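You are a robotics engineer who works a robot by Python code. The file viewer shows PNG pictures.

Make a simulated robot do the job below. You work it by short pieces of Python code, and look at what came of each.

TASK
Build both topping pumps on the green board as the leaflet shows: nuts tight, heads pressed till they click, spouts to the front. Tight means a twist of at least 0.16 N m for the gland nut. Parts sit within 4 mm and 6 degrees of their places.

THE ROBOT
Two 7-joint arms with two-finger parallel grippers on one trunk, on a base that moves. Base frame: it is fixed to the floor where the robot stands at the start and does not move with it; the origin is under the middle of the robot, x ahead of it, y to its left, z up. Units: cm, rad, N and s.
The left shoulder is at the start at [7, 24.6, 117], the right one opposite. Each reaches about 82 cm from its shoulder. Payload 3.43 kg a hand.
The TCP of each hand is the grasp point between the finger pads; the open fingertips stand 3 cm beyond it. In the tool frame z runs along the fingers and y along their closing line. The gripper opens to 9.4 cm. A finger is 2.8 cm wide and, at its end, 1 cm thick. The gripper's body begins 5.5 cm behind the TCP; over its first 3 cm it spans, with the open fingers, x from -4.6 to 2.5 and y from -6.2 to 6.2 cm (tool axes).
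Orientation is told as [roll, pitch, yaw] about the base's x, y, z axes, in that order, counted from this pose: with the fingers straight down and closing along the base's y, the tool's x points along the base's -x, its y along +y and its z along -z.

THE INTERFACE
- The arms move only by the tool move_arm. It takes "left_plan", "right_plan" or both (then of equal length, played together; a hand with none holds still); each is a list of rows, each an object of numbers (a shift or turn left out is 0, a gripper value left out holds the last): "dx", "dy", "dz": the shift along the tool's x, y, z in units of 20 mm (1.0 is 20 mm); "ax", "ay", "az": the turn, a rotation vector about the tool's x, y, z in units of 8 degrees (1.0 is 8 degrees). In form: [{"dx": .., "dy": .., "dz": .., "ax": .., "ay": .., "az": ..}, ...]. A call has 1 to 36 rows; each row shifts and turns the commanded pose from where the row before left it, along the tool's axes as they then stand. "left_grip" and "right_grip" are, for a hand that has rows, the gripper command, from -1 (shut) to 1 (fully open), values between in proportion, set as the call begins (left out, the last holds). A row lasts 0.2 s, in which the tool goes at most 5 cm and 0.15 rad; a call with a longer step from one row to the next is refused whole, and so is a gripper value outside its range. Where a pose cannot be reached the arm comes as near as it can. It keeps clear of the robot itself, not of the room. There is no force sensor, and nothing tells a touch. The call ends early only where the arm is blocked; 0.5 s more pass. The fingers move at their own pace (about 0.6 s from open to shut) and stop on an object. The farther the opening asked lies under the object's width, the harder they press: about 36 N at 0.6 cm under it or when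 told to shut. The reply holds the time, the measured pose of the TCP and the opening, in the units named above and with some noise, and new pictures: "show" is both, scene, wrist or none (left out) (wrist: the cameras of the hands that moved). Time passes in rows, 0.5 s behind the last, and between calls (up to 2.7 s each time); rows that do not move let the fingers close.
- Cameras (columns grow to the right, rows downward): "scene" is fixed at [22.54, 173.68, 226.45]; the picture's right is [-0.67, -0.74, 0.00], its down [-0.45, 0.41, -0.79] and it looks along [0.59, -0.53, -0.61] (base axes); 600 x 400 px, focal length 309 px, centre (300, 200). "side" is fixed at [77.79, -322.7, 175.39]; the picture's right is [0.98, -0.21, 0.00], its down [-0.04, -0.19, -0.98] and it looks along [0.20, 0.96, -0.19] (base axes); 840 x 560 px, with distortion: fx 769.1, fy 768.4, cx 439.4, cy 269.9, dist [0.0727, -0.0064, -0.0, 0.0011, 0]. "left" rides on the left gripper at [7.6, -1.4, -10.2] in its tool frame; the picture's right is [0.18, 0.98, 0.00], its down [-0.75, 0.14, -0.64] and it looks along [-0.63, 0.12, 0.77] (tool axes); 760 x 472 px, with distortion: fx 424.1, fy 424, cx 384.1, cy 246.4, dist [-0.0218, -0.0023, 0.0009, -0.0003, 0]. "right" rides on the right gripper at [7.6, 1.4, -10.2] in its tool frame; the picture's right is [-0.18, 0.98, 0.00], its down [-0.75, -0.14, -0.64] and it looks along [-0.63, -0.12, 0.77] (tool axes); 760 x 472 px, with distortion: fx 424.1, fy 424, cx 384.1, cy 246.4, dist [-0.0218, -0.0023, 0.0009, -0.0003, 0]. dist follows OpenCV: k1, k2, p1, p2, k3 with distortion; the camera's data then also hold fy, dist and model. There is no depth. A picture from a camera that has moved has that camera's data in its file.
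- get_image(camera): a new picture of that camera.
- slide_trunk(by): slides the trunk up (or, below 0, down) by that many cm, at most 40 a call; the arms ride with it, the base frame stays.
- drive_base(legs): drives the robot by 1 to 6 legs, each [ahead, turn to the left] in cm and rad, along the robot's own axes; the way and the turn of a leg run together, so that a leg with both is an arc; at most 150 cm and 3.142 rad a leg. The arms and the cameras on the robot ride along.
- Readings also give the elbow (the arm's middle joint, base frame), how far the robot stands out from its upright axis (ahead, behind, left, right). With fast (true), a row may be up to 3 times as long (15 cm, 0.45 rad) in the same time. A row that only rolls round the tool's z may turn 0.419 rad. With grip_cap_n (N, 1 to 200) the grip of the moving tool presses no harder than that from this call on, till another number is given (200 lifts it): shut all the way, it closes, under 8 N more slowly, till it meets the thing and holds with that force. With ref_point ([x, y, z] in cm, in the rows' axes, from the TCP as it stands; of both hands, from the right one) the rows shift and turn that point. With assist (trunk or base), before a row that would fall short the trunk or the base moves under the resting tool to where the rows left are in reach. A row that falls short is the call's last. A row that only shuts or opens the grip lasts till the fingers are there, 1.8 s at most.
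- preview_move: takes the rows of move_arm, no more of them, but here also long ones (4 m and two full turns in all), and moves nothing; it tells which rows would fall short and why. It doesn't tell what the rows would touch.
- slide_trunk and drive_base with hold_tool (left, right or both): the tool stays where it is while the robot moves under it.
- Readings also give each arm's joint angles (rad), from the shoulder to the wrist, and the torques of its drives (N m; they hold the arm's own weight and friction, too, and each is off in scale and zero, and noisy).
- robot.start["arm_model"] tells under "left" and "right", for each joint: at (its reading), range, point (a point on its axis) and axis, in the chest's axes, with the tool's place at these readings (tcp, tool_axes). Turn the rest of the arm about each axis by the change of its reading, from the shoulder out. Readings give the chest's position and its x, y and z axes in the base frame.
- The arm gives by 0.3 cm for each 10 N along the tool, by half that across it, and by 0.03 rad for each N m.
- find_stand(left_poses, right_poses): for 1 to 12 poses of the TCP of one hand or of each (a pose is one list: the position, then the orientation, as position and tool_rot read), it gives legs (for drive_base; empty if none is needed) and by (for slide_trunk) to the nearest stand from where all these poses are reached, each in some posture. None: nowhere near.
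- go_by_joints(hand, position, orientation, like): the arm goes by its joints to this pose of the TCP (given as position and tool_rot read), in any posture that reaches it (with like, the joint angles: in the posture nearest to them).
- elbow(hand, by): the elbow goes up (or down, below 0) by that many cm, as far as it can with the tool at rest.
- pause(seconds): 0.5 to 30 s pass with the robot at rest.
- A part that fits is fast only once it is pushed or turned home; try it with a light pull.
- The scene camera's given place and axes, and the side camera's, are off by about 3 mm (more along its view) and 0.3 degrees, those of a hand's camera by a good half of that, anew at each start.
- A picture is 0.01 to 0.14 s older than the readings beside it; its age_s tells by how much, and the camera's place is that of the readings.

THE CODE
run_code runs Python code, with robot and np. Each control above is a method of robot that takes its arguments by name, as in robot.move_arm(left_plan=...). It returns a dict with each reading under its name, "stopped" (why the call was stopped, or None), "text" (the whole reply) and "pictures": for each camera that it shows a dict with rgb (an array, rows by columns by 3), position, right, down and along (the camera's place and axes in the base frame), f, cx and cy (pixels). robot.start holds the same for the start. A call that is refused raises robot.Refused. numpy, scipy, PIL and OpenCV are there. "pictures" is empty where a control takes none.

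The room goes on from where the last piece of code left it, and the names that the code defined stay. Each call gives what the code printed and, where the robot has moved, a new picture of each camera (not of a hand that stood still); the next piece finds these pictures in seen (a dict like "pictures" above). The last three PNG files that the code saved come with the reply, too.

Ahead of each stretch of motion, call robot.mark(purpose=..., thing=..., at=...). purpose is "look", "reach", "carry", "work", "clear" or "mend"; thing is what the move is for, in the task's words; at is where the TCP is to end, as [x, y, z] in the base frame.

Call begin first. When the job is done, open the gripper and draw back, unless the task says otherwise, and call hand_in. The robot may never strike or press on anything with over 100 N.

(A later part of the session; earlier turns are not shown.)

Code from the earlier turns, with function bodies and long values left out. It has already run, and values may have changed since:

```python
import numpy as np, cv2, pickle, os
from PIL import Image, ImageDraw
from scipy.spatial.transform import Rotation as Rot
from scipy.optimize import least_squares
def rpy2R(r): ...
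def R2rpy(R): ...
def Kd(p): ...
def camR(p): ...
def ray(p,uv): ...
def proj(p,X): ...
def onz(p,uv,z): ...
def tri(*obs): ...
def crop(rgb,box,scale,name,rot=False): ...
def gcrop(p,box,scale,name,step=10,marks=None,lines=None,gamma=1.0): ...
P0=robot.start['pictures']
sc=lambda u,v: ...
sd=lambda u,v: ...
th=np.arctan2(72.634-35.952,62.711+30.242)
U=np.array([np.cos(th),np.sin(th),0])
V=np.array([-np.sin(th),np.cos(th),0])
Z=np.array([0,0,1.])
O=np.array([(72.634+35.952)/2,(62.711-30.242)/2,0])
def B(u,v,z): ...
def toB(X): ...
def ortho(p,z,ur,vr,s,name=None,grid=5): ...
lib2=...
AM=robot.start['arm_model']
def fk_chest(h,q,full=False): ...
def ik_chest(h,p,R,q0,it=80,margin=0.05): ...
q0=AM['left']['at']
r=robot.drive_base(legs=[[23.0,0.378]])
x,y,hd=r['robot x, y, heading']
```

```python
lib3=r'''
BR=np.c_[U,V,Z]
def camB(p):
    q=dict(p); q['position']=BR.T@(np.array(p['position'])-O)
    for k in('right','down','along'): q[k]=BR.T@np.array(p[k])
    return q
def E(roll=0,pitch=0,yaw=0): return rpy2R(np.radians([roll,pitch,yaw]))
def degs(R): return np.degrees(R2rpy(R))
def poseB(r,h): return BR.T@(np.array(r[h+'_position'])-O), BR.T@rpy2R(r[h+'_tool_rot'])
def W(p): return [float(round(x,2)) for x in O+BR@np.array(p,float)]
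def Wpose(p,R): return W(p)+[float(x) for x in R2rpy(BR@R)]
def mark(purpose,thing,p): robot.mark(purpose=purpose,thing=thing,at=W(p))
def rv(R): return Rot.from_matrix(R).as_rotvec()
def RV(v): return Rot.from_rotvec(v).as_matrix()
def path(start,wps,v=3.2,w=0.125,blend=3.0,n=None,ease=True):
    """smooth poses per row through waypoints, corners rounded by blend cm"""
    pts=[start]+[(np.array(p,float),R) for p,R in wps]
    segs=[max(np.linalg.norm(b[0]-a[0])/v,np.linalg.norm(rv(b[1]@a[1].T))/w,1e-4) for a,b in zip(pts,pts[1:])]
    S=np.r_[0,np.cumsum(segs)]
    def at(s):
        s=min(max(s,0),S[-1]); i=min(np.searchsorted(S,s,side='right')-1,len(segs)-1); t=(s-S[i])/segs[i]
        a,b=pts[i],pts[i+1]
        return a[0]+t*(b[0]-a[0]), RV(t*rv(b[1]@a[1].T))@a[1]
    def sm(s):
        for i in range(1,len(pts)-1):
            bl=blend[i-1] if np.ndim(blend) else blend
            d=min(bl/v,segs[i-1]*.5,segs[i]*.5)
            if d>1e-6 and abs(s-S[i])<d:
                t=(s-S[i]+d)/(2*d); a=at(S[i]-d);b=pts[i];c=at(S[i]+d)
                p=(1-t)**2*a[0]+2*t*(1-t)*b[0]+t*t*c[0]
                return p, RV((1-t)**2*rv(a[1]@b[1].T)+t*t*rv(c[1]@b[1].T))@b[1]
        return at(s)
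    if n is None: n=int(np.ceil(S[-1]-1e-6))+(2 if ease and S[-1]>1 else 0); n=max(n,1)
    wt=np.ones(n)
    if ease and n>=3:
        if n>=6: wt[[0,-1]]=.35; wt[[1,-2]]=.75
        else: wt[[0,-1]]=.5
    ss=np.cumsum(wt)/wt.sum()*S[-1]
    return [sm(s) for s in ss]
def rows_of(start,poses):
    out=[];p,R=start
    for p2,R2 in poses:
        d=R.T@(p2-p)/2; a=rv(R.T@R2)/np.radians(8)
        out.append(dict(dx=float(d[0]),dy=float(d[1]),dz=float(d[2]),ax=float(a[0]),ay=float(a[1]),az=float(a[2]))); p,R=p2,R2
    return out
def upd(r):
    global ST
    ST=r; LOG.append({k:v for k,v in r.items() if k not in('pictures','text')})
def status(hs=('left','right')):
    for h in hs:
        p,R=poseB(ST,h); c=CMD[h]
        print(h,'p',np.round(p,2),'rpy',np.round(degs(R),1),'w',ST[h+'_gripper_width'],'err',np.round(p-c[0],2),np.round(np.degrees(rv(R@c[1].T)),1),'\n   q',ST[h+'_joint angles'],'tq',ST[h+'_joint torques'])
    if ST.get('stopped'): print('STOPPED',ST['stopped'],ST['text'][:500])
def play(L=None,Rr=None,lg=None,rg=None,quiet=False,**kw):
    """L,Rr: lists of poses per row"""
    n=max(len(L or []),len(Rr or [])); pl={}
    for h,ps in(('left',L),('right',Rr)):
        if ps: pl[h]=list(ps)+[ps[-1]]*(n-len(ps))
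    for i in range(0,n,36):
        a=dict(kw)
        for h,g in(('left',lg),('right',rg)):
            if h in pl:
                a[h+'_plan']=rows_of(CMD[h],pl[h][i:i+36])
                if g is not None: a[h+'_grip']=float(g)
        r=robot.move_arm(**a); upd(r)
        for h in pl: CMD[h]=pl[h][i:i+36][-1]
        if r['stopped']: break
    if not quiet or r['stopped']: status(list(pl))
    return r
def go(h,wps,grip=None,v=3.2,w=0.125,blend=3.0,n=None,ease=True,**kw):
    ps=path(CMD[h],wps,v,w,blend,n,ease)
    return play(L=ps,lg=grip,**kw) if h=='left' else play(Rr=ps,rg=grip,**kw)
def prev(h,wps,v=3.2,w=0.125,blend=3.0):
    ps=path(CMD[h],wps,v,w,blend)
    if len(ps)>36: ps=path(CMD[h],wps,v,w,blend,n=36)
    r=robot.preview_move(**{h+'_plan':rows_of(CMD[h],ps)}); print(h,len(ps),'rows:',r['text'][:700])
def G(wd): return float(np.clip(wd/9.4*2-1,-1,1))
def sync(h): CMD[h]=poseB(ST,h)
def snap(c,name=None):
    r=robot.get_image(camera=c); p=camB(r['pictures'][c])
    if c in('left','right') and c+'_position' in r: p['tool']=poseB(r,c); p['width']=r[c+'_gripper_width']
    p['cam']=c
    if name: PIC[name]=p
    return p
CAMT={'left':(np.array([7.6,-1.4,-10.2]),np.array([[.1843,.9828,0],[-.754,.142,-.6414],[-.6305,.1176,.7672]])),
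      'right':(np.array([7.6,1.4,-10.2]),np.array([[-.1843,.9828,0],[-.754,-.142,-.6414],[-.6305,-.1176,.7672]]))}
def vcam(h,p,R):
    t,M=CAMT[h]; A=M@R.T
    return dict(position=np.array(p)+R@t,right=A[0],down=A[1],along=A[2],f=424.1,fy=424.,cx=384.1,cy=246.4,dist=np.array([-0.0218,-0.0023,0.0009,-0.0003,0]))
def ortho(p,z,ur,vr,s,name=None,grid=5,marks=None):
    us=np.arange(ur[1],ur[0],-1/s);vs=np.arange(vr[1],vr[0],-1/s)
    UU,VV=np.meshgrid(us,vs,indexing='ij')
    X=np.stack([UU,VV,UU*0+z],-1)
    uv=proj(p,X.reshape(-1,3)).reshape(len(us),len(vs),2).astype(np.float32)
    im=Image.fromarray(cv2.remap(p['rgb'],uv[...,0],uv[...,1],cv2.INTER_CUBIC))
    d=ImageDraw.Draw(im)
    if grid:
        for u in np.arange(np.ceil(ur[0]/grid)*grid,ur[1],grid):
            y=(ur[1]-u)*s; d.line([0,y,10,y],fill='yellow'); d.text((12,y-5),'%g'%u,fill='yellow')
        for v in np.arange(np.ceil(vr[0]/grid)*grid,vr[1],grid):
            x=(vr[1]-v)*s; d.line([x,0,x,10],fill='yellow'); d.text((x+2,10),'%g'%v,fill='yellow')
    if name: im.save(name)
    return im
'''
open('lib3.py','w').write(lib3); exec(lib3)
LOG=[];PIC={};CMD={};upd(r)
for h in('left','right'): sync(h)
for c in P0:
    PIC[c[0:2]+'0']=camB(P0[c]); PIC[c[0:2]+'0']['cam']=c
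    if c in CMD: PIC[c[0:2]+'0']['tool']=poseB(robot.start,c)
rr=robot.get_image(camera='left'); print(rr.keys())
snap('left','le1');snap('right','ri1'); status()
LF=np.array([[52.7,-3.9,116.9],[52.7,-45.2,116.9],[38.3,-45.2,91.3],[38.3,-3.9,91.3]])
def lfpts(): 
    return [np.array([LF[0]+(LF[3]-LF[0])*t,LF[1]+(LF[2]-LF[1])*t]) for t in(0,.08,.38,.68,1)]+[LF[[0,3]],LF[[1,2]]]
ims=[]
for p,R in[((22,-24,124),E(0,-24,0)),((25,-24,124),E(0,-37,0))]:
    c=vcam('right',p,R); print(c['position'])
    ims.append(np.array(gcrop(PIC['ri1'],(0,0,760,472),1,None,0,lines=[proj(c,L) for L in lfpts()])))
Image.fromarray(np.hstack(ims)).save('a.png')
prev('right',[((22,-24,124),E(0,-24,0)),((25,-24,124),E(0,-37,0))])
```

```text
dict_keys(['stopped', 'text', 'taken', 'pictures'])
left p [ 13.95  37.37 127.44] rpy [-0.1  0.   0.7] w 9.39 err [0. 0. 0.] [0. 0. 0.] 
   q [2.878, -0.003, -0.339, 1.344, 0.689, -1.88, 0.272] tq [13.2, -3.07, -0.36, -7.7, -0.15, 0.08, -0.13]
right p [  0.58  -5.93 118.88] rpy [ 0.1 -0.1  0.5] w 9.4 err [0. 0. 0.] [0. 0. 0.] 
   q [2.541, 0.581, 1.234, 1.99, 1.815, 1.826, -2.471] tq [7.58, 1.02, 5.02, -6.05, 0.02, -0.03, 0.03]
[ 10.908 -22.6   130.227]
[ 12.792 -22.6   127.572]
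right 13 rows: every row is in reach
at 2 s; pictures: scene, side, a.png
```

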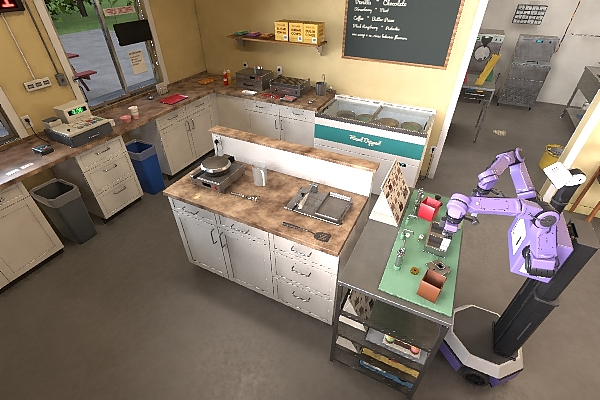

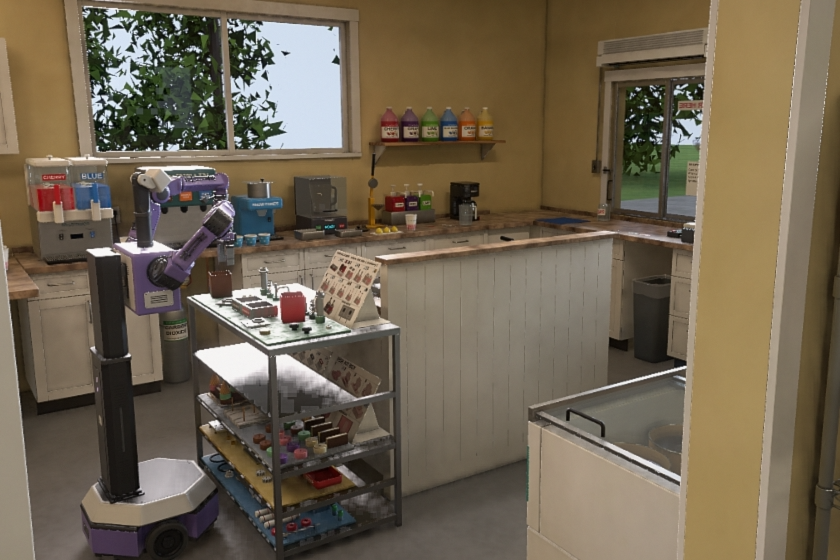

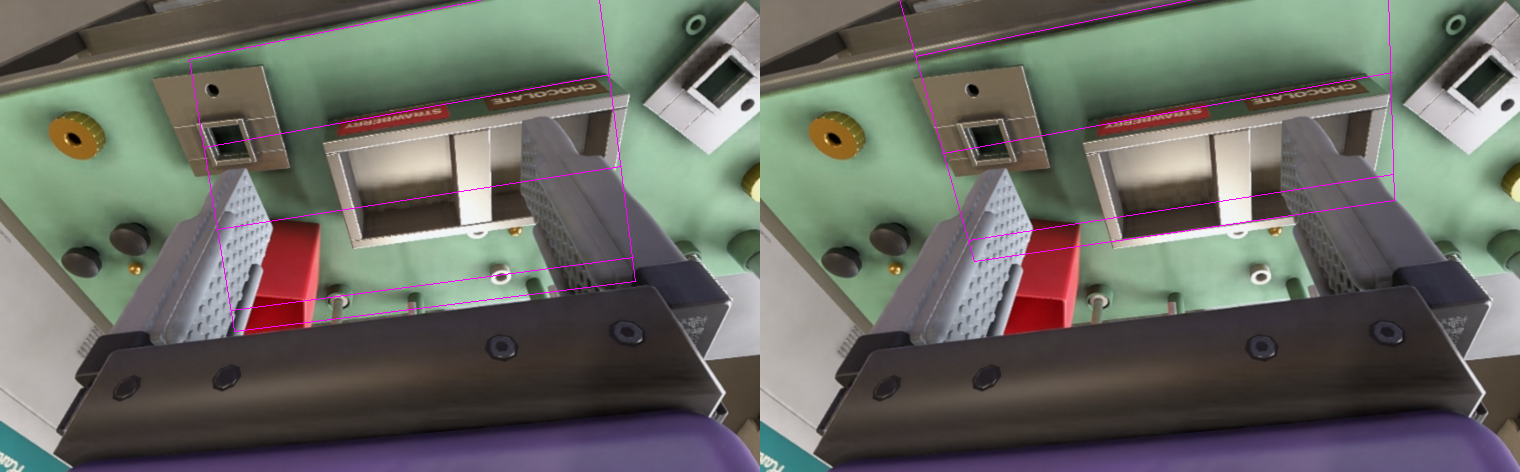

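```python
lib4=r'''
def snap(c,name=None):
    r=robot.get_image(camera=c); p=camB(r['pictures'][c])
    if c in('left','right'): p['tool']=poseB(ST,c); p['width']=ST[c+'_gripper_width']; p['cmd']=CMD[c]
    p['cam']=c
    if name: PIC[name]=p
    return p
def avg(c,name,n=3):
    ps=[snap(c) for i in range(n)]; p=ps[-1]
    p['rgb']=np.mean([q['rgb'].astype(float) for q in ps],0).round().astype(np.uint8)
    for k in('position','right','down','along'): p[k]=np.mean([q[k] for q in ps],0)
    PIC[name]=p; return p
def leaf(p,name,s=36,box=(-.02,1.02,-.02,1.02)):
    w,h=41.3,29.4
    a=np.arange(box[0]*w,box[1]*w,1/s)/w;b=np.arange(box[2]*h,box[3]*h,1/s)/h
    A,Bq=np.meshgrid(a,b); X=LF[0]+A[...,None]*(LF[1]-LF[0])+Bq[...,None]*(LF[3]-LF[0])
    uv=proj(p,X.reshape(-1,3)).reshape(*A.shape,2).astype(np.float32)
    Image.fromarray(cv2.remap(p['rgb'],uv[...,0],uv[...,1],cv2.INTER_LANCZOS4)).save(name)
'''
open('lib4.py','w').write(lib4); exec(lib4)
mark("look","leaflet",(28,-22,122))
go('right',[((22,-22,124),E(0,-22,0))]); avg('right','lf1')
go('right',[((28,-22,122),E(0,-47,0))]); avg('right','lf2')
leaf(PIC['lf1'],'a.png');leaf(PIC['lf2'],'b.png')
```

```text
right p [ 21.97 -21.82 123.84] rpy [ -0.2 -22.    0.3] w 9.4 err [-0.03  0.18 -0.16] [-0.2 -0.   0.2] 
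   q [2.519, 0.719, 0.991, 1.552, 1.473, 1.7, -2.976] tq [10.48, -1.79, 6.4, -4.97, -0.19, -0.33, 0.03]
right p [ 28.21 -22.03 122.  ] rpy [ -0.1 -46.6  -0.1] w 9.4 err [ 0.21 -0.03  0.  ] [-0.   0.4 -0.1] 
   q [2.428, 0.82, 1.002, 1.717, 1.175, 1.227, -2.566] tq [10.22, -1.39, 6.86, -4.48, -0.45, -0.51, 0.04]
at 7 s; pictures: scene, right, side, a.png, b.png
```

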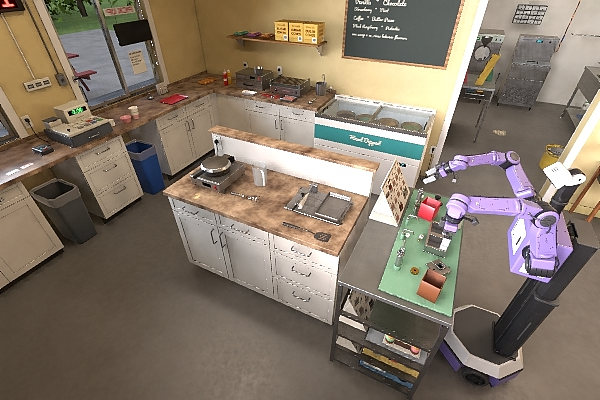

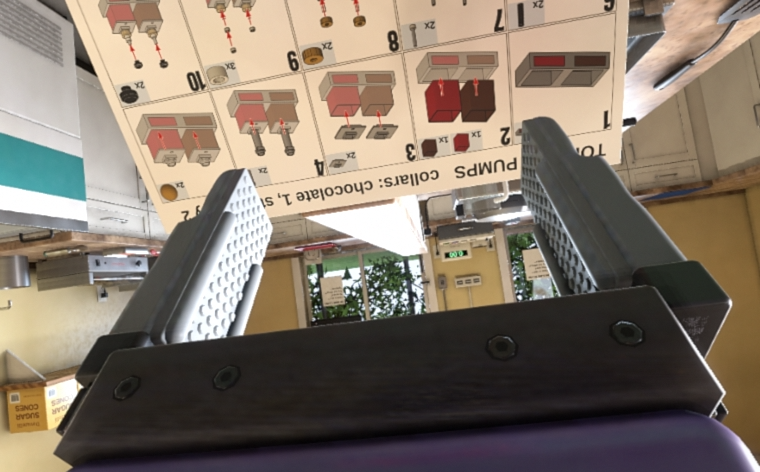

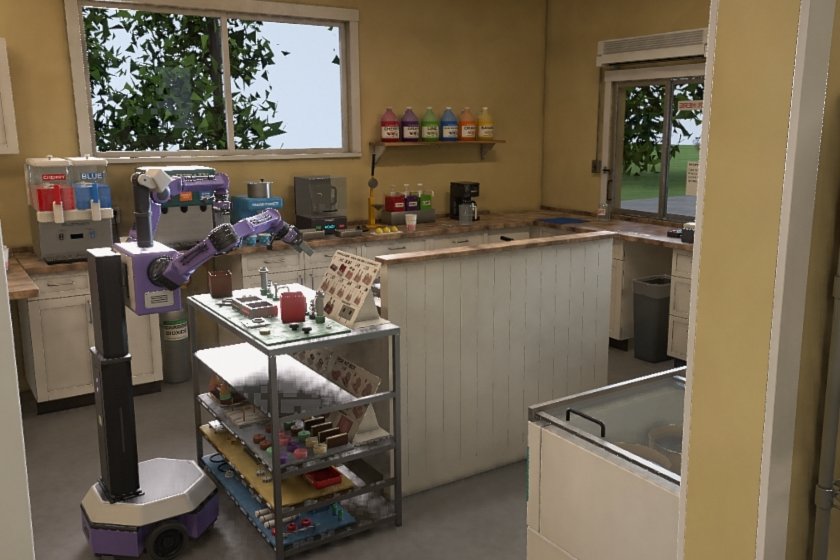

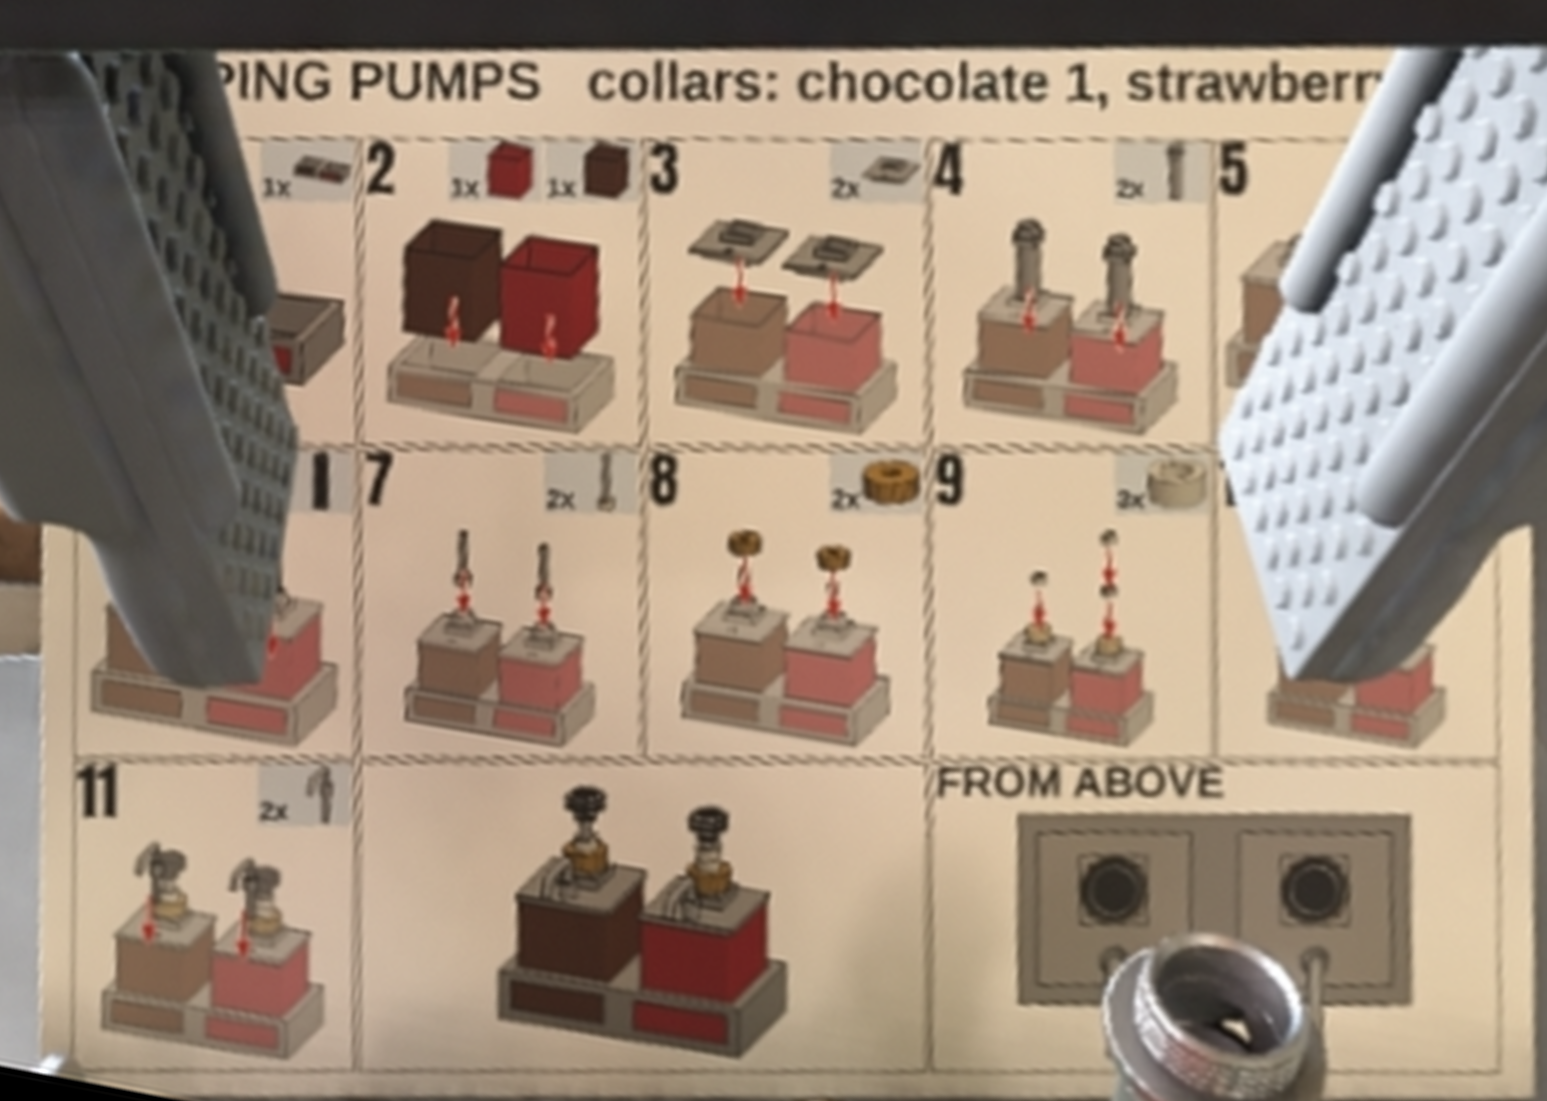

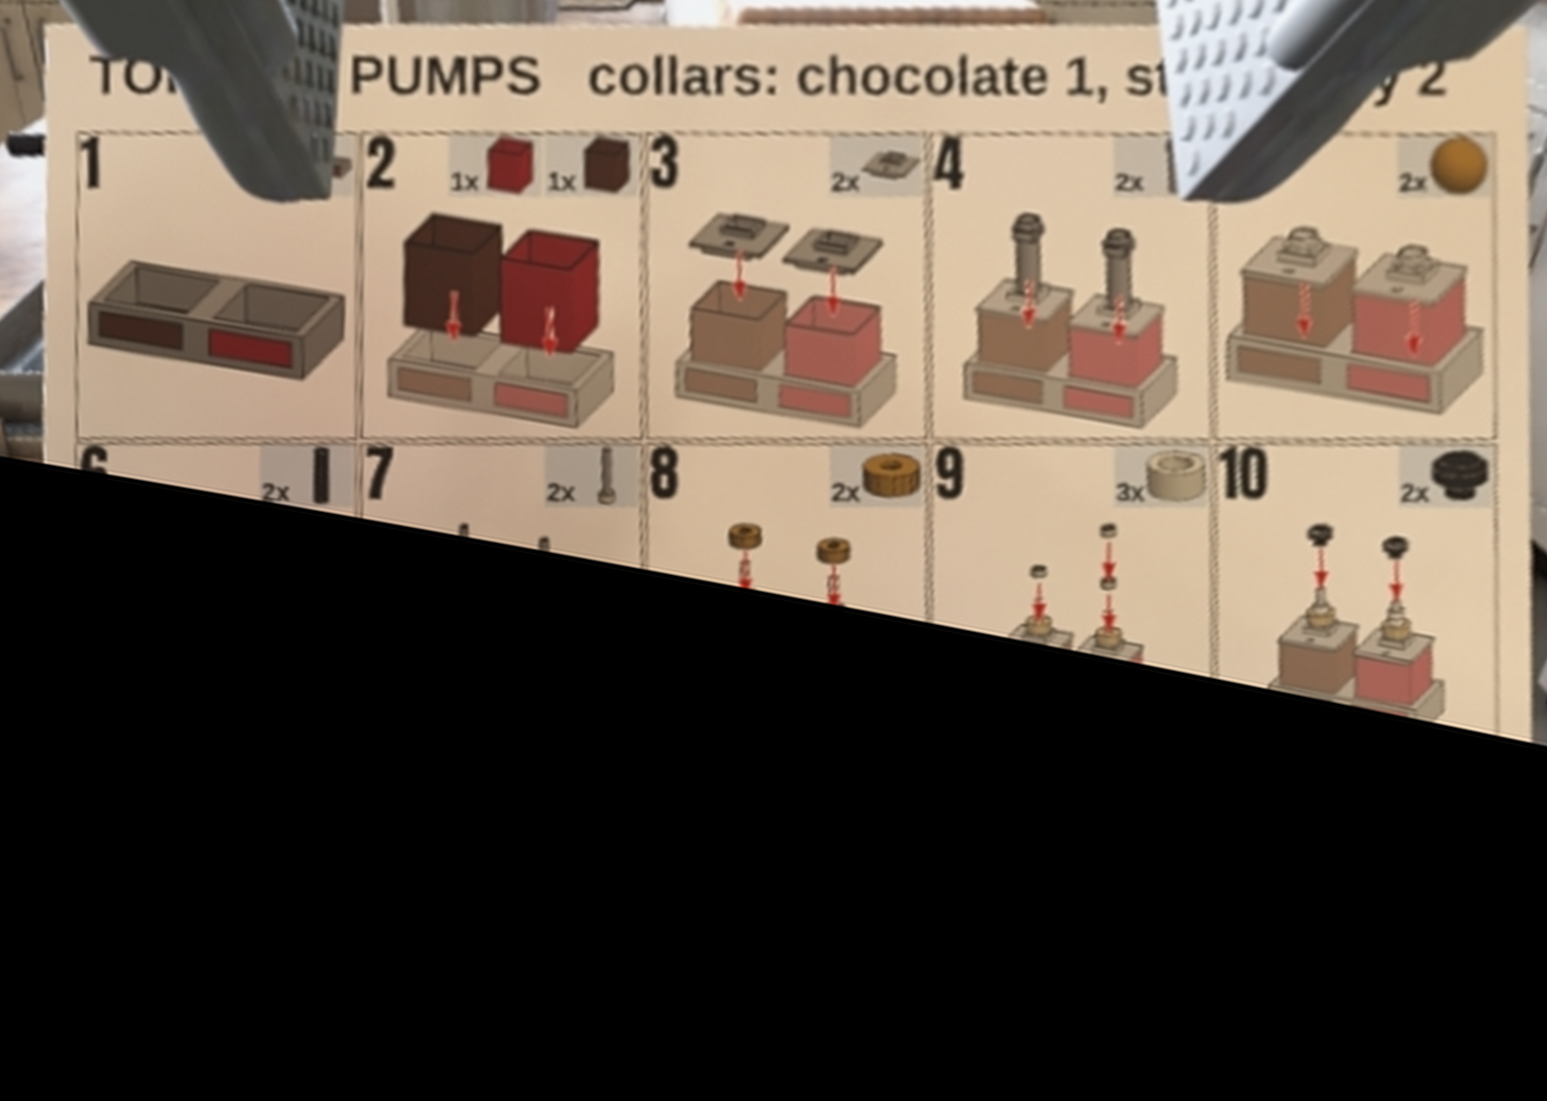

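```python
lib5=r'''
def chestB():
    c=BR.T@(np.array(ST['chest position'])-O); A=BR.T@np.array(ST['chest axes']).T
    return c,A
def ik(h,p,R,q0=None,dz=0,**kw):
    c,A=chestB(); 
    if q0 is None: q0=ST[h+'_joint angles']
    return ik_chest(h,A.T@(np.array(p,float)-c-[0,0,dz]),A.T@R,q0,**kw)
def fkB(h,q,dz=0):
    c,A=chestB(); T,Rt,pts,axs=fk_chest(h,q,True)
    return c+[0,0,dz]+A@T,A@Rt,c+[0,0,dz]+pts@A.T,axs@A.T
'''
open('lib5.py','w').write(lib5); exec(lib5)
rng=np.random.default_rng(0)
for h,p in(('right',(13.5,-6,110)),('left',(13.5,6,110))):
    lo,hi=np.array(AM[h]['range']).T; sols=[]
    for k in range(60):
        q,e=ik(h,p,E(),rng.uniform(lo,hi))
        if e<2e-3: sols.append(q)
    sols.sort(key=lambda q:(np.sign(q[5]),q[2]))
    for q in sols[::2]: print(h,np.round(q,2),np.round(fkB(h,q)[2][3],0))
    print(fkB(h,ST[h+'_joint angles'])[0],poseB(ST,h)[0])
leaf(PIC['lf1'],'a.png',s=55,box=(0,1,.66,1))
gcrop(PIC['lf1'],(0,0,760,330),2,'b.png',0)
```

```text
right [ 2.84 -0.35  0.23  1.68  0.65 -1.29  0.57] [-17. -13. 142.]
right [ 2.84 -0.34  0.23  1.68  0.64 -1.29  0.57] [-17. -13. 142.]
right [ 2.81 -0.25  0.3   1.68  0.5  -1.26  0.66] [-16. -16. 142.]
right [ 2.47  0.3   0.83  1.68 -0.29 -1.47  1.33] [ -8. -30. 138.]
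right [ 2.15  0.48  1.23  1.68 -0.52 -1.78  1.65] [ -4. -35. 131.]
right [ 2.03  0.51  1.36  1.68 -0.56 -1.89  1.74] [ -3. -35. 128.]
right [ 1.64  0.5   1.83  1.68 -0.6  -2.35  2.09] [ -0. -35. 120.]
right [ 1.41  0.41  2.1   1.68 -0.43 -2.81  2.46] [  0. -33. 114.]
right [ 2.73 -0.03  0.47  1.68  2.61  1.27 -2.95] [-13. -21. 142.]
right [ 2.16  0.48  1.21  1.68  1.54  1.76 -2.59] [ -4. -34. 131.]
right [ 1.85  0.53  1.57  1.68  1.12  2.08 -2.66] [ -2. -36. 124.]
right [ 1.51  0.46  1.98  1.68  0.53  2.56 -2.95] [  0. -34. 116.]
[ 28.143 -22.214 121.93 ] [ 28.21  -22.028 122.   ]
left [ 2.82 -0.35  0.28  1.63  0.62 -1.3   0.62] [-16.  15. 142.]
left [ 2.81 -0.35  0.28  1.63  0.61 -1.3   0.62] [-16.  15. 142.]
left [ 2.21  0.38  1.16  1.63 -0.47 -1.7   1.58] [ -5.  34. 133.]
left [ 1.54  0.4   1.94  1.63 -0.59 -2.5   2.2 ] [ -0.  34. 117.]
left [ 1.41  0.34  2.1   1.63 -0.46 -2.81  2.46] [  0.  33. 114.]
left [ 2.53  0.16  0.75  1.63  2.18  1.4  -2.72] [ -9.  28. 139.]
left [ 2.43  0.25  0.88  1.63  2.    1.48 -2.66] [ -8.  31. 137.]
left [ 1.93  0.45  1.48  1.63  1.24  1.98 -2.63] [ -2.  36. 126.]
left [ 1.88  0.45  1.55  1.63  1.17  2.05 -2.65] [ -2.  36. 125.]
left [ 1.67  0.43  1.79  1.63  0.84  2.3  -2.77] [ -1.  35. 120.]
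left [ 1.52  0.39  1.97  1.63  0.52  2.55 -2.95] [ -0.  34. 117.]
[ 14.028  37.327 127.415] [ 14.219  37.429 127.32 ]
at 7 s; pictures: b.png
```

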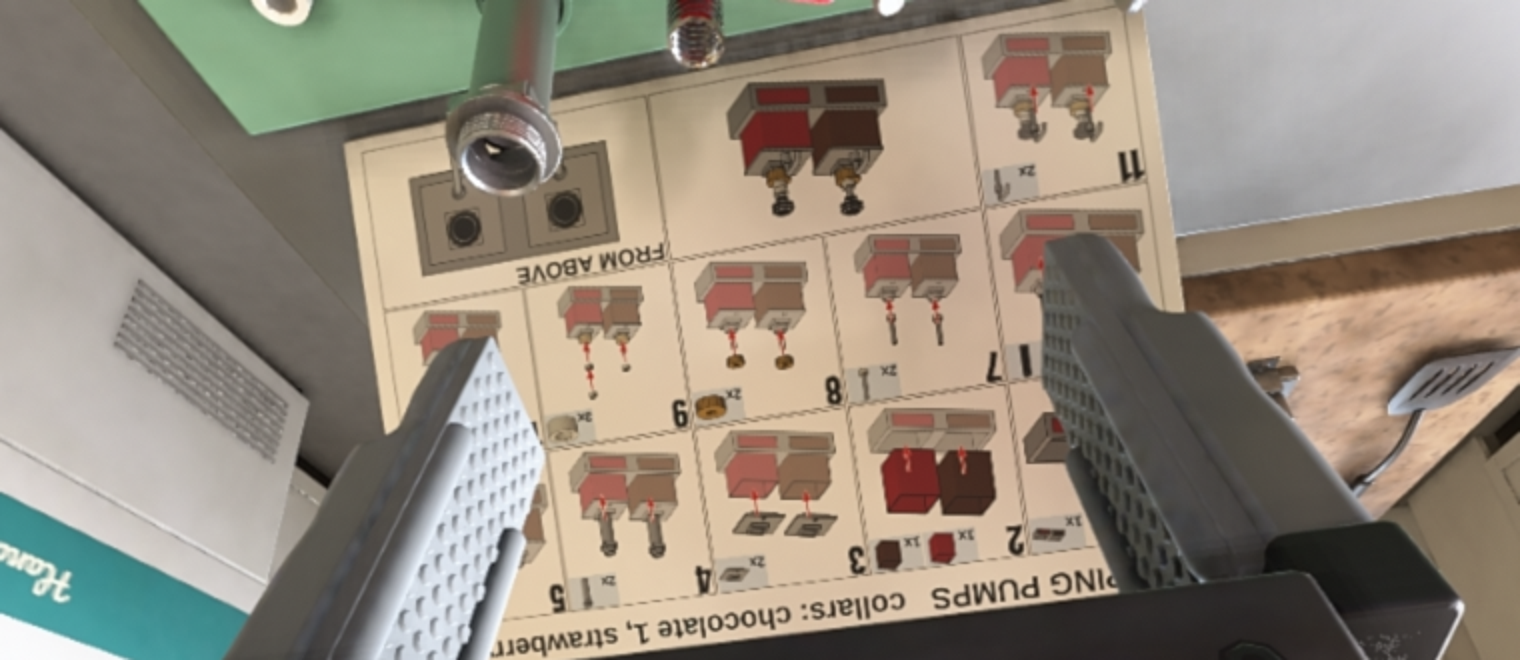

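```python
import time
t=time.time()
ps=[snap('left') for i in range(12)]
print(time.time()-t)
print(np.array([p['position'] for p in ps])); print(np.array([p['along'] for p in ps]).std(0))
r=robot.get_image(camera='left'); print(r['text'],r['taken'])
leaf(PIC['lf1'],'a.png',s=38,box=(0,1,.66,1))
ortho(PIC['ri1'],91.3,(-3,38),(-52,40),16,'b.png')
ortho(PIC['le1'],91.3,(10,45),(-5,55),22,'c.png')
```

```text
7.523928880691528
[[  6.562  35.925 137.6  ]
 [  6.562  35.925 137.6  ]
 [  6.562  35.925 137.6  ]
 [  6.562  35.925 137.6  ]
 [  6.562  35.925 137.6  ]
 [  6.562  35.925 137.6  ]
 [  6.562  35.925 137.6  ]
 [  6.562  35.925 137.6  ]
 [  6.562  35.925 137.6  ]
 [  6.562  35.925 137.6  ]
 [  6.562  35.925 137.6  ]
 [  6.562  35.925 137.6  ]]
[0. 0. 0.]
taken 
at 7 s; pictures: a.png, b.png, c.png
```

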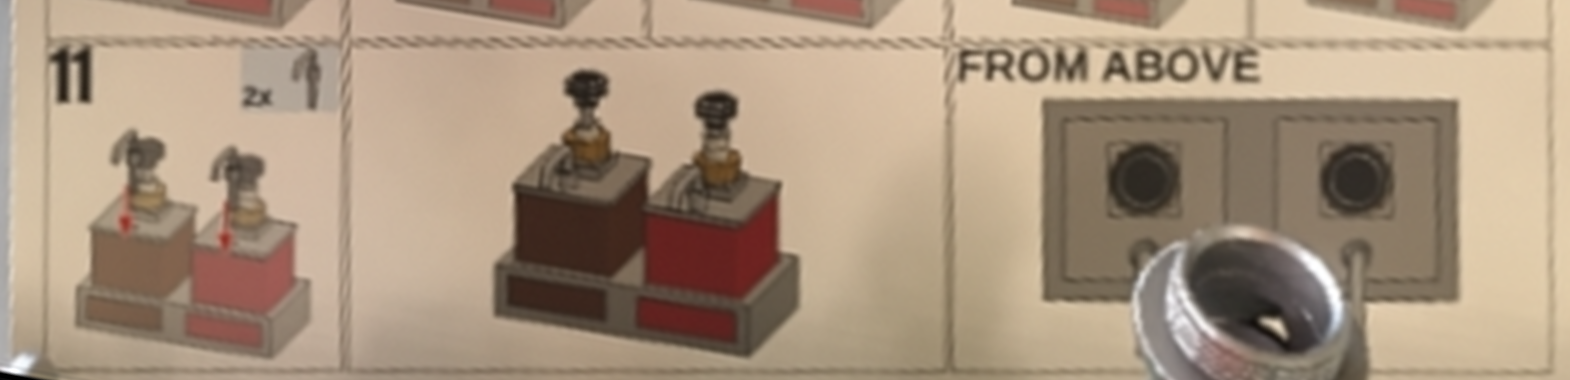

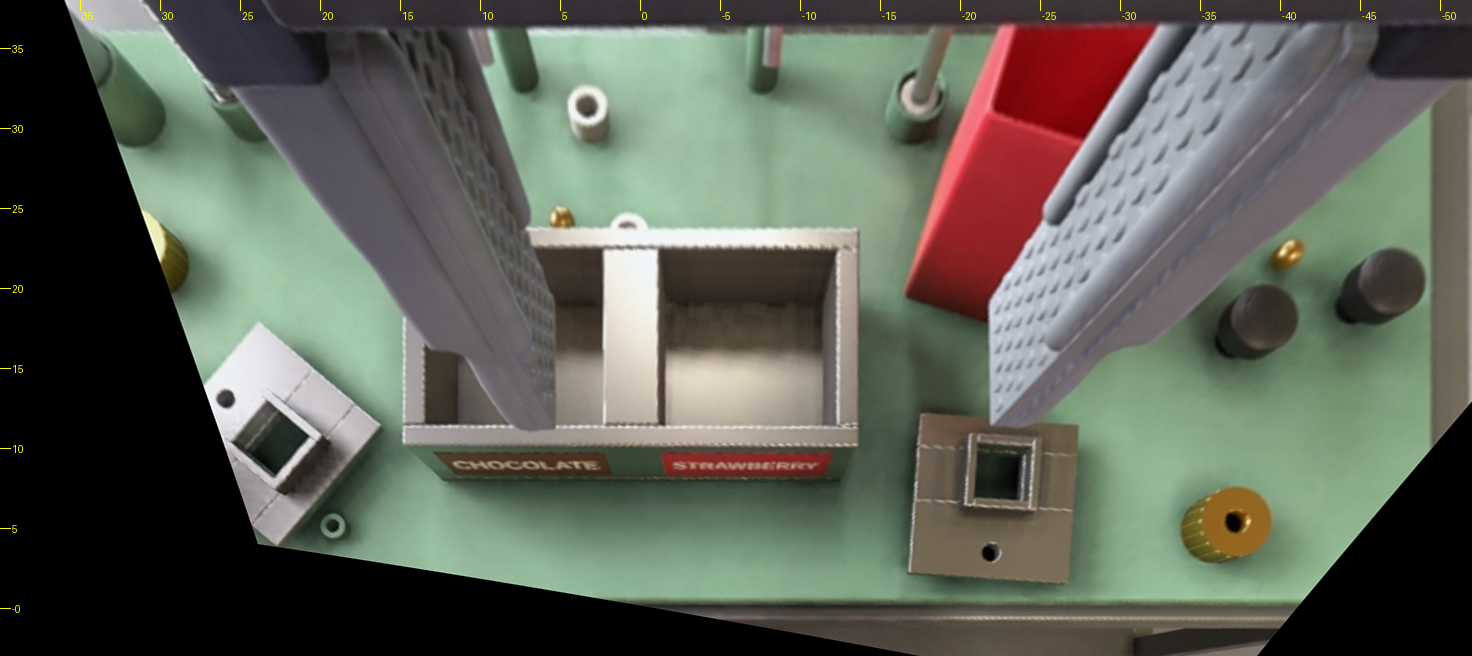

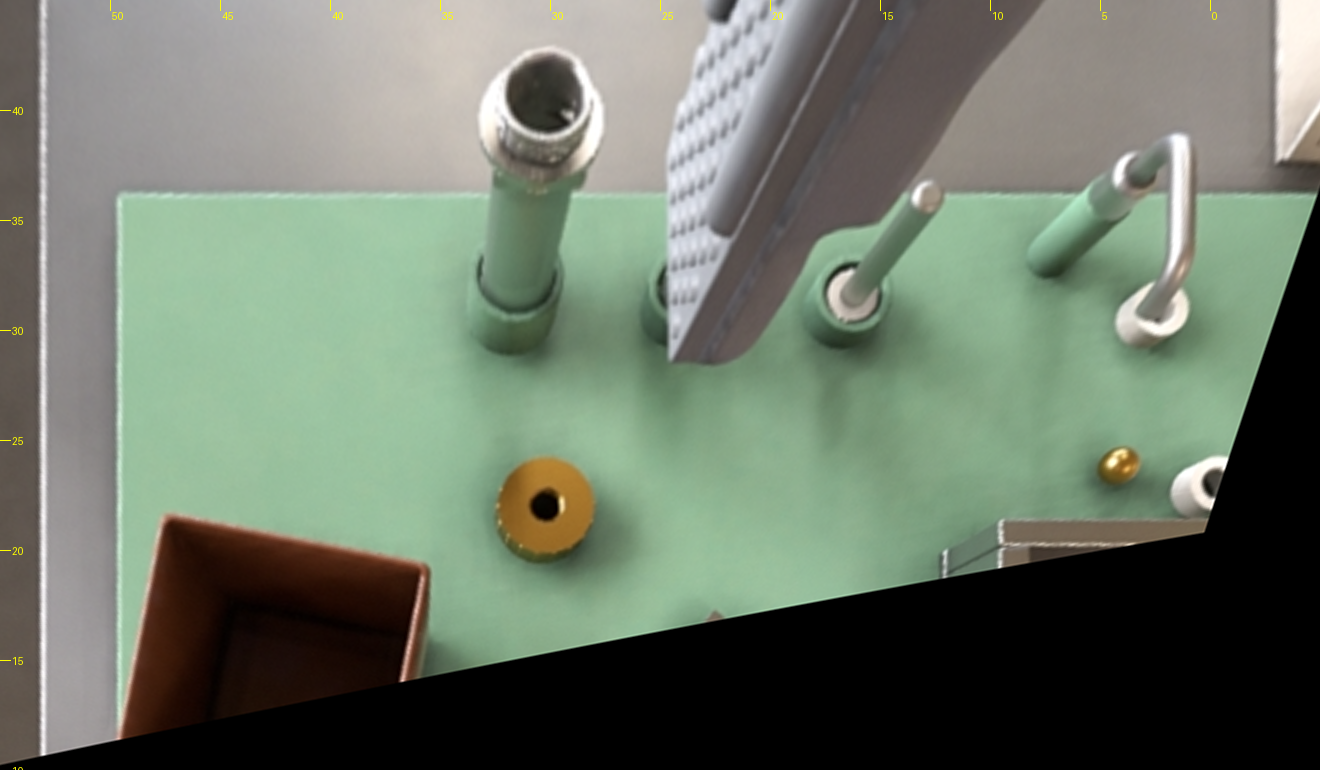

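```python
print(PIC['le1']['position'],PIC['le1']['along'],ps[0]['position'],ps[0]['along'],PIC['le1']['tool'][0],ps[0]['tool'][0])
for n in('le0','le1','ri0','ri1','lf1','lf2'):
    p=PIC[n];t,R=p['tool']; print(n,R.T@(p['position']-t),np.degrees(rv((camR(p)@R).T@CAMT[p['cam']][1])))
print(np.abs(ps[0]['rgb'].astype(int)-ps[1]['rgb']).mean())
gcrop(PIC['le0'],(530,0,740,175),6,'a.png')
gcrop(PIC['ri1'],(310,60,640,260),4.5,'b.png')
gcrop(PIC['le0'],(80,60,360,220),5,'c.png')
```

```text
Traceback (most recent call last):
  File "code10", line 2, in <module>
    print(PIC['le1']['position'],PIC['le1']['along'],ps[0]['position'],ps[0]['along'],PIC['le1']['tool'][0],ps[0]['tool'][0])
                                                                                      ~~~~~~~~~~^^^^^^^^
KeyError: 'tool'
at 7 s; pictures: none, as the robot has not moved
```

```python
PIC['le1']['tool']=poseB(LOG[0],'left');PIC['ri1']['tool']=poseB(LOG[0],'right')
print(PIC['le1']['position'],PIC['le1']['along'],ps[0]['position'],ps[0]['along'],PIC['le1']['tool'][0],ps[0]['tool'][0])
PIC['le2']=ps[0]
for n in('le0','le1','le2','ri0','ri1','lf1','lf2'):
    p=PIC[n];t,R=p['tool']; print(n,R.T@(p['position']-t),np.degrees(rv((camR(p)@R).T@CAMT[p['cam']][1])))
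print(np.abs(ps[0]['rgb'].astype(int)-ps[1]['rgb']).mean())
gcrop(PIC['le0'],(530,0,740,175),6,'a.png')
gcrop(PIC['ri1'],(310,60,640,260),4.5,'b.png')
gcrop(PIC['le0'],(80,60,360,220),5,'c.png')
```

```text
[  6.264  35.849 137.64 ] [ 0.63   0.125 -0.766] [  6.562  35.925 137.6  ] [ 0.63   0.127 -0.766] [ 13.95   37.374 127.44 ] [ 14.219  37.429 127.32 ]
le0 [  7.601  -1.473 -10.259] [-0.035 -0.006  0.057]
le1 [  7.704  -1.442 -10.199] [ 0.003 -0.101  0.016]
le2 [  7.674  -1.422 -10.279] [-0.157 -0.083 -0.006]
ri0 [  7.564   1.528 -10.336] [ 0.034 -0.106  0.024]
ri1 [  7.54    1.479 -10.114] [ 0.028  0.095 -0.095]
lf1 [  7.506   1.413 -10.211] [ 0.022  0.123 -0.022]
lf2 [  7.559   1.377 -10.187] [-0.152 -0.084 -0.112]
2.0603479036574486
at 7 s; pictures: a.png, b.png, c.png
```

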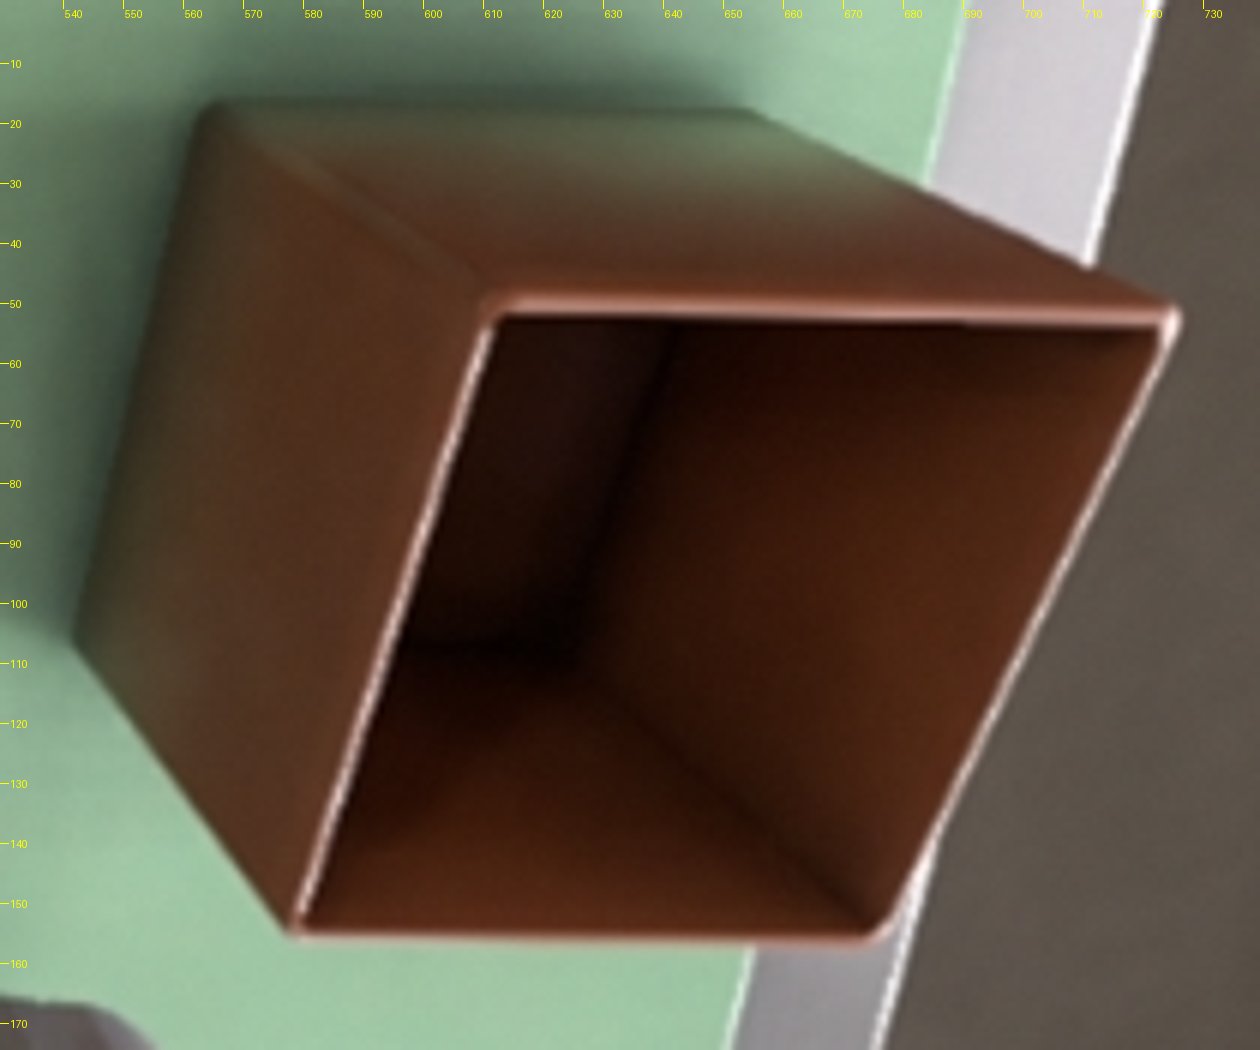

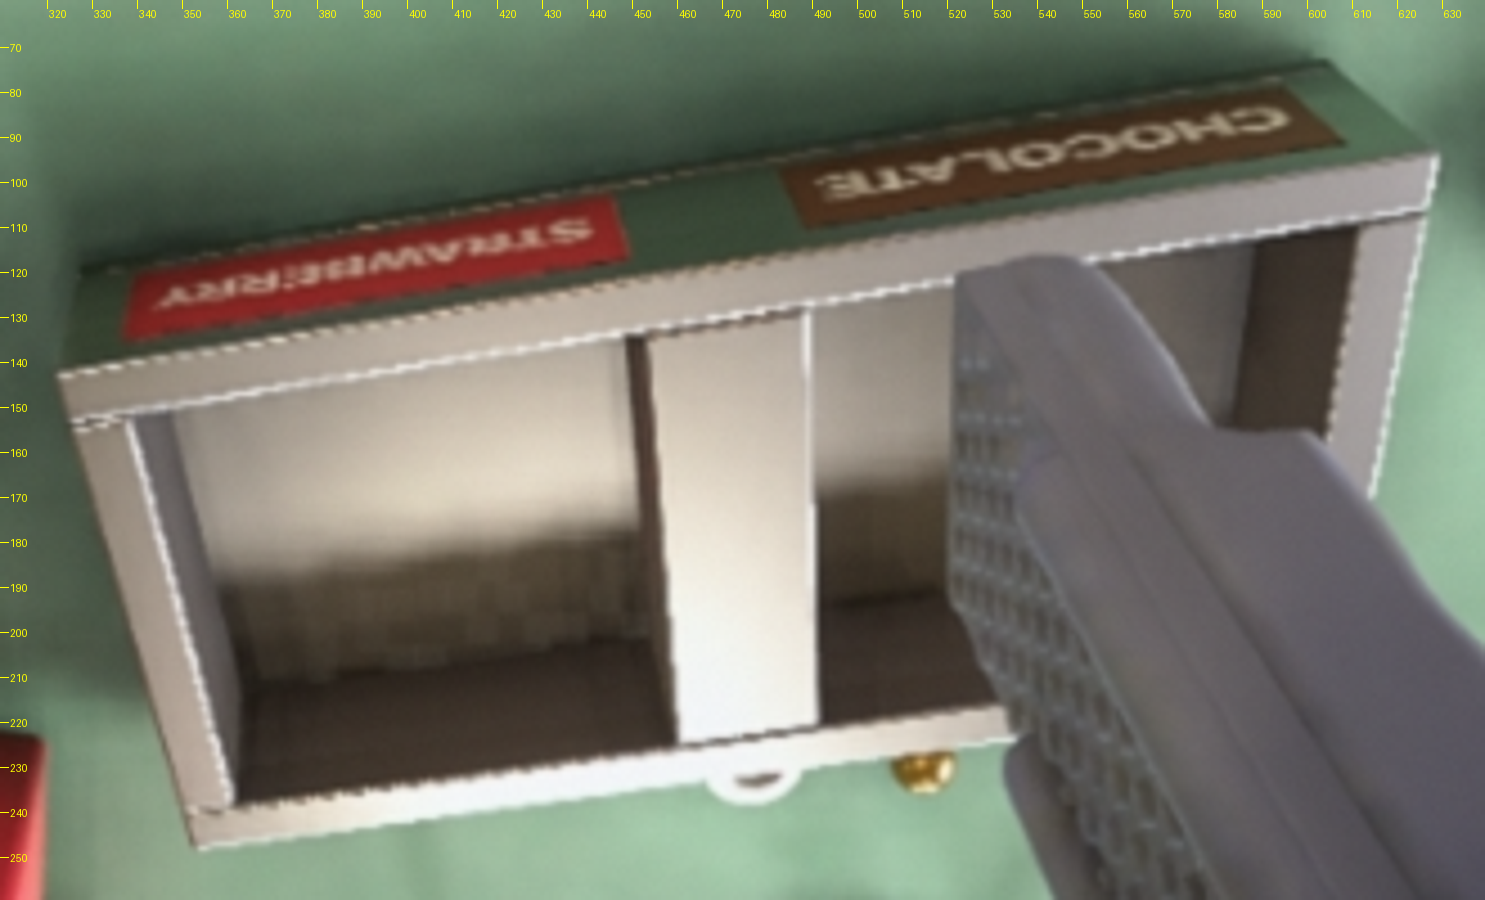

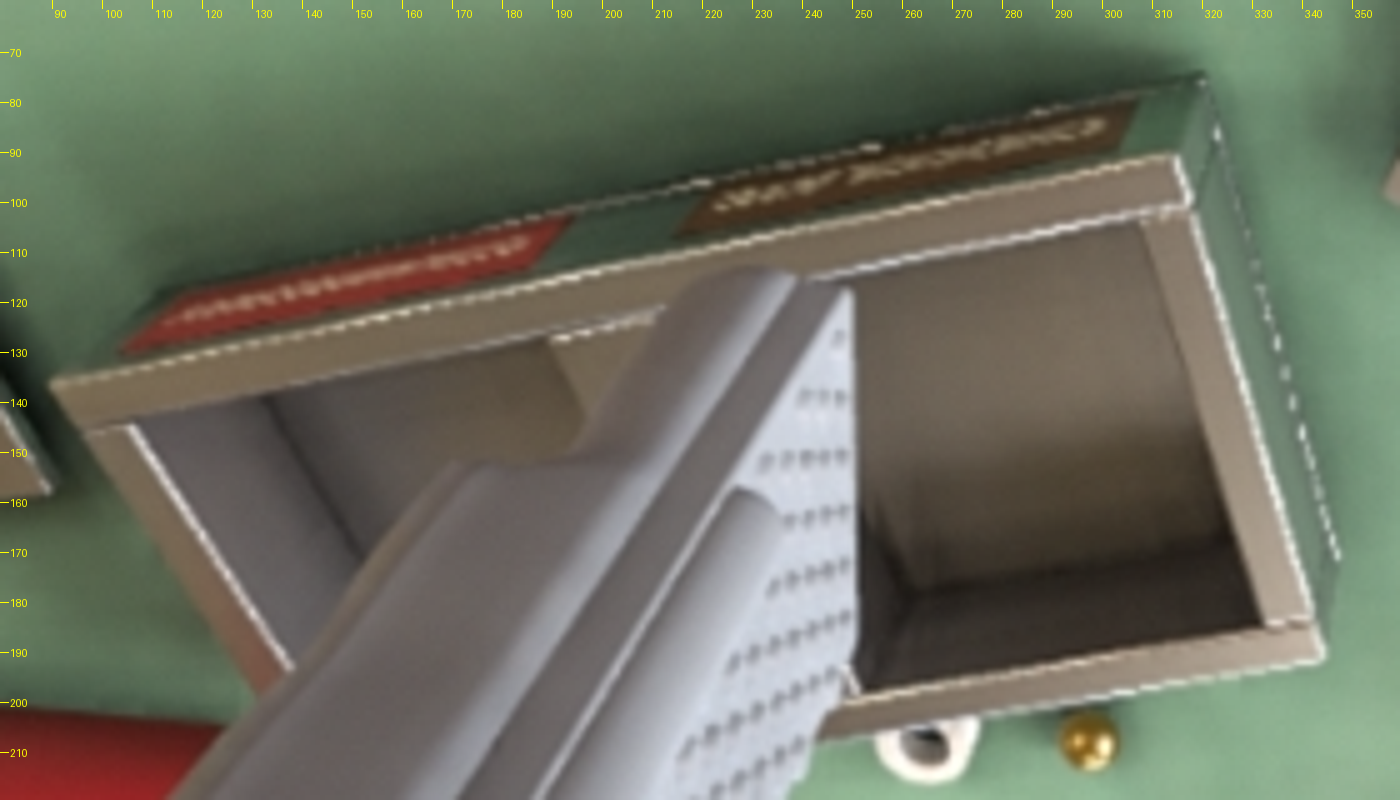

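```python
def shift(a,b,box):
    A=cv2.cvtColor(a['rgb'],cv2.COLOR_RGB2GRAY).astype(np.float32)[box[1]:box[3],box[0]:box[2]];Bq=cv2.cvtColor(b['rgb'],cv2.COLOR_RGB2GRAY).astype(np.float32)[box[1]:box[3],box[0]:box[2]]
    M=np.eye(2,3,dtype=np.float32); cv2.findTransformECC(A,Bq,M,cv2.MOTION_TRANSLATION); return M[:,2]
print(shift(PIC['le1'],PIC['le2'],(270,35,340,100)), proj(PIC['le2'],[21.3,30.3,93])-proj(PIC['le1'],[21.3,30.3,93]))
for l in LOG: print(l['robot x, y, heading'],l['chest position'],l['chest axes'][0],l['left_position'],l['left_joint angles'])
def px(box,s): return lambda x,y:(box[0]+x/s-.5,box[1]+y/s-.5)
a=px((530,0),6);b=px((310,60),4.5);c=px((80,60),5)
r1=PIC['ri1'];l0=PIC['le0']
for n,u1,u2 in[('top FR',(58,373),(49,381)),('top FL',(1440,153),(1177,154)),('bot FL',(1328,59),(1205,73)),('wellR FR',(134,417),(136,424)),('wellL FL',(1358,225),(1140,222)),('ball',(923,764),(1089,741))]:
    print(n,tri((r1,b(*u1)),(l0,c(*u2))))
def fitbox(obs,x0,fixed={}):
    names=list(x0)
    def pt(x,k):
        d=dict(zip(names,x));d.update(fixed)
        a=np.radians(d['yaw']);lu,lv=k[0]*d['a']/2,k[1]*d.get('b',d['a'])/2
        return np.array([d['u']+lu*np.cos(a)-lv*np.sin(a),d['v']+lu*np.sin(a)+lv*np.cos(a),d['z0']+k[2]*d['h']])
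    f=lambda x:np.concatenate([proj(p,pt(x,k))-uv for p,k,uv in obs])
    s=least_squares(f,[x0[n] for n in names]); print({n:round(float(v),2) for n,v in zip(names,s.x)},np.round(s.fun,1))
    return dict(zip(names,s.x))
fitbox([(l0,(-1,-1,0),a(200,99)),(l0,(-1,1,0),a(760,108)),(l0,(1,-1,0),a(68,645)),(l0,(-1,-1,1),a(488,291)),(l0,(-1,1,1),a(1190,304)),(l0,(1,-1,1),a(285,940)),(l0,(1,1,1),a(885,947))],dict(u=12,v=41,yaw=-10,a=9,b=9,h=12),dict(z0=91.3))
```

```text
[-0.244 -0.662] [-1.906 -3.052]
[21.91, 4.38, 0.388] [21.85, 4.24, 117.0] [0.9256, 0.3785, 0.0008] [53.55, 56.12, 127.44] [2.878, -0.003, -0.339, 1.344, 0.689, -1.88, 0.272]
[21.91, 4.38, 0.388] [21.93, 4.1, 116.94] [0.9256, 0.3785, 0.0] [53.77, 56.25, 127.34] [2.878, -0.003, -0.339, 1.344, 0.689, -1.88, 0.272]
[21.91, 4.38, 0.388] [21.94, 4.11, 116.94] [0.9256, 0.3785, -0.0002] [53.78, 56.27, 127.32] [2.878, -0.003, -0.339, 1.344, 0.689, -1.88, 0.272]
top FR (array([  7.889, -12.348,  96.457]), [array([-0.,  1.]), array([-0.1, -1. ])])
top FL (array([ 8.049, 12.292, 96.275]), [array([-0.2,  0.9]), array([-0. , -0.8])])
bot FL (array([ 8.01 , 12.281, 91.449]), [array([-0.2,  1. ]), array([-0.1, -1. ])])
wellR FR (array([  9.16 , -11.236,  96.257]), [array([-0. ,  1.6]), array([-0.1, -1.5])])
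wellL FL (array([ 9.246, 11.143, 96.131]), [array([-0.2,  1. ]), array([-0., -1.])])
ball (array([23.614,  4.671, 92.104]), [array([-0.1,  1. ]), array([ 0.1, -1. ])])
{'u': 12.62, 'v': 41.05, 'yaw': -11.03, 'a': 9.36, 'b': 9.38, 'h': 11.49} [-0.  -0.4 -0.2 -0.1  0.2  0.4  0.1  0.  -0.   0.3 -0.2 -0.1  0.2 -0.3]
at 7 s; pictures: none, as the robot has not moved
```

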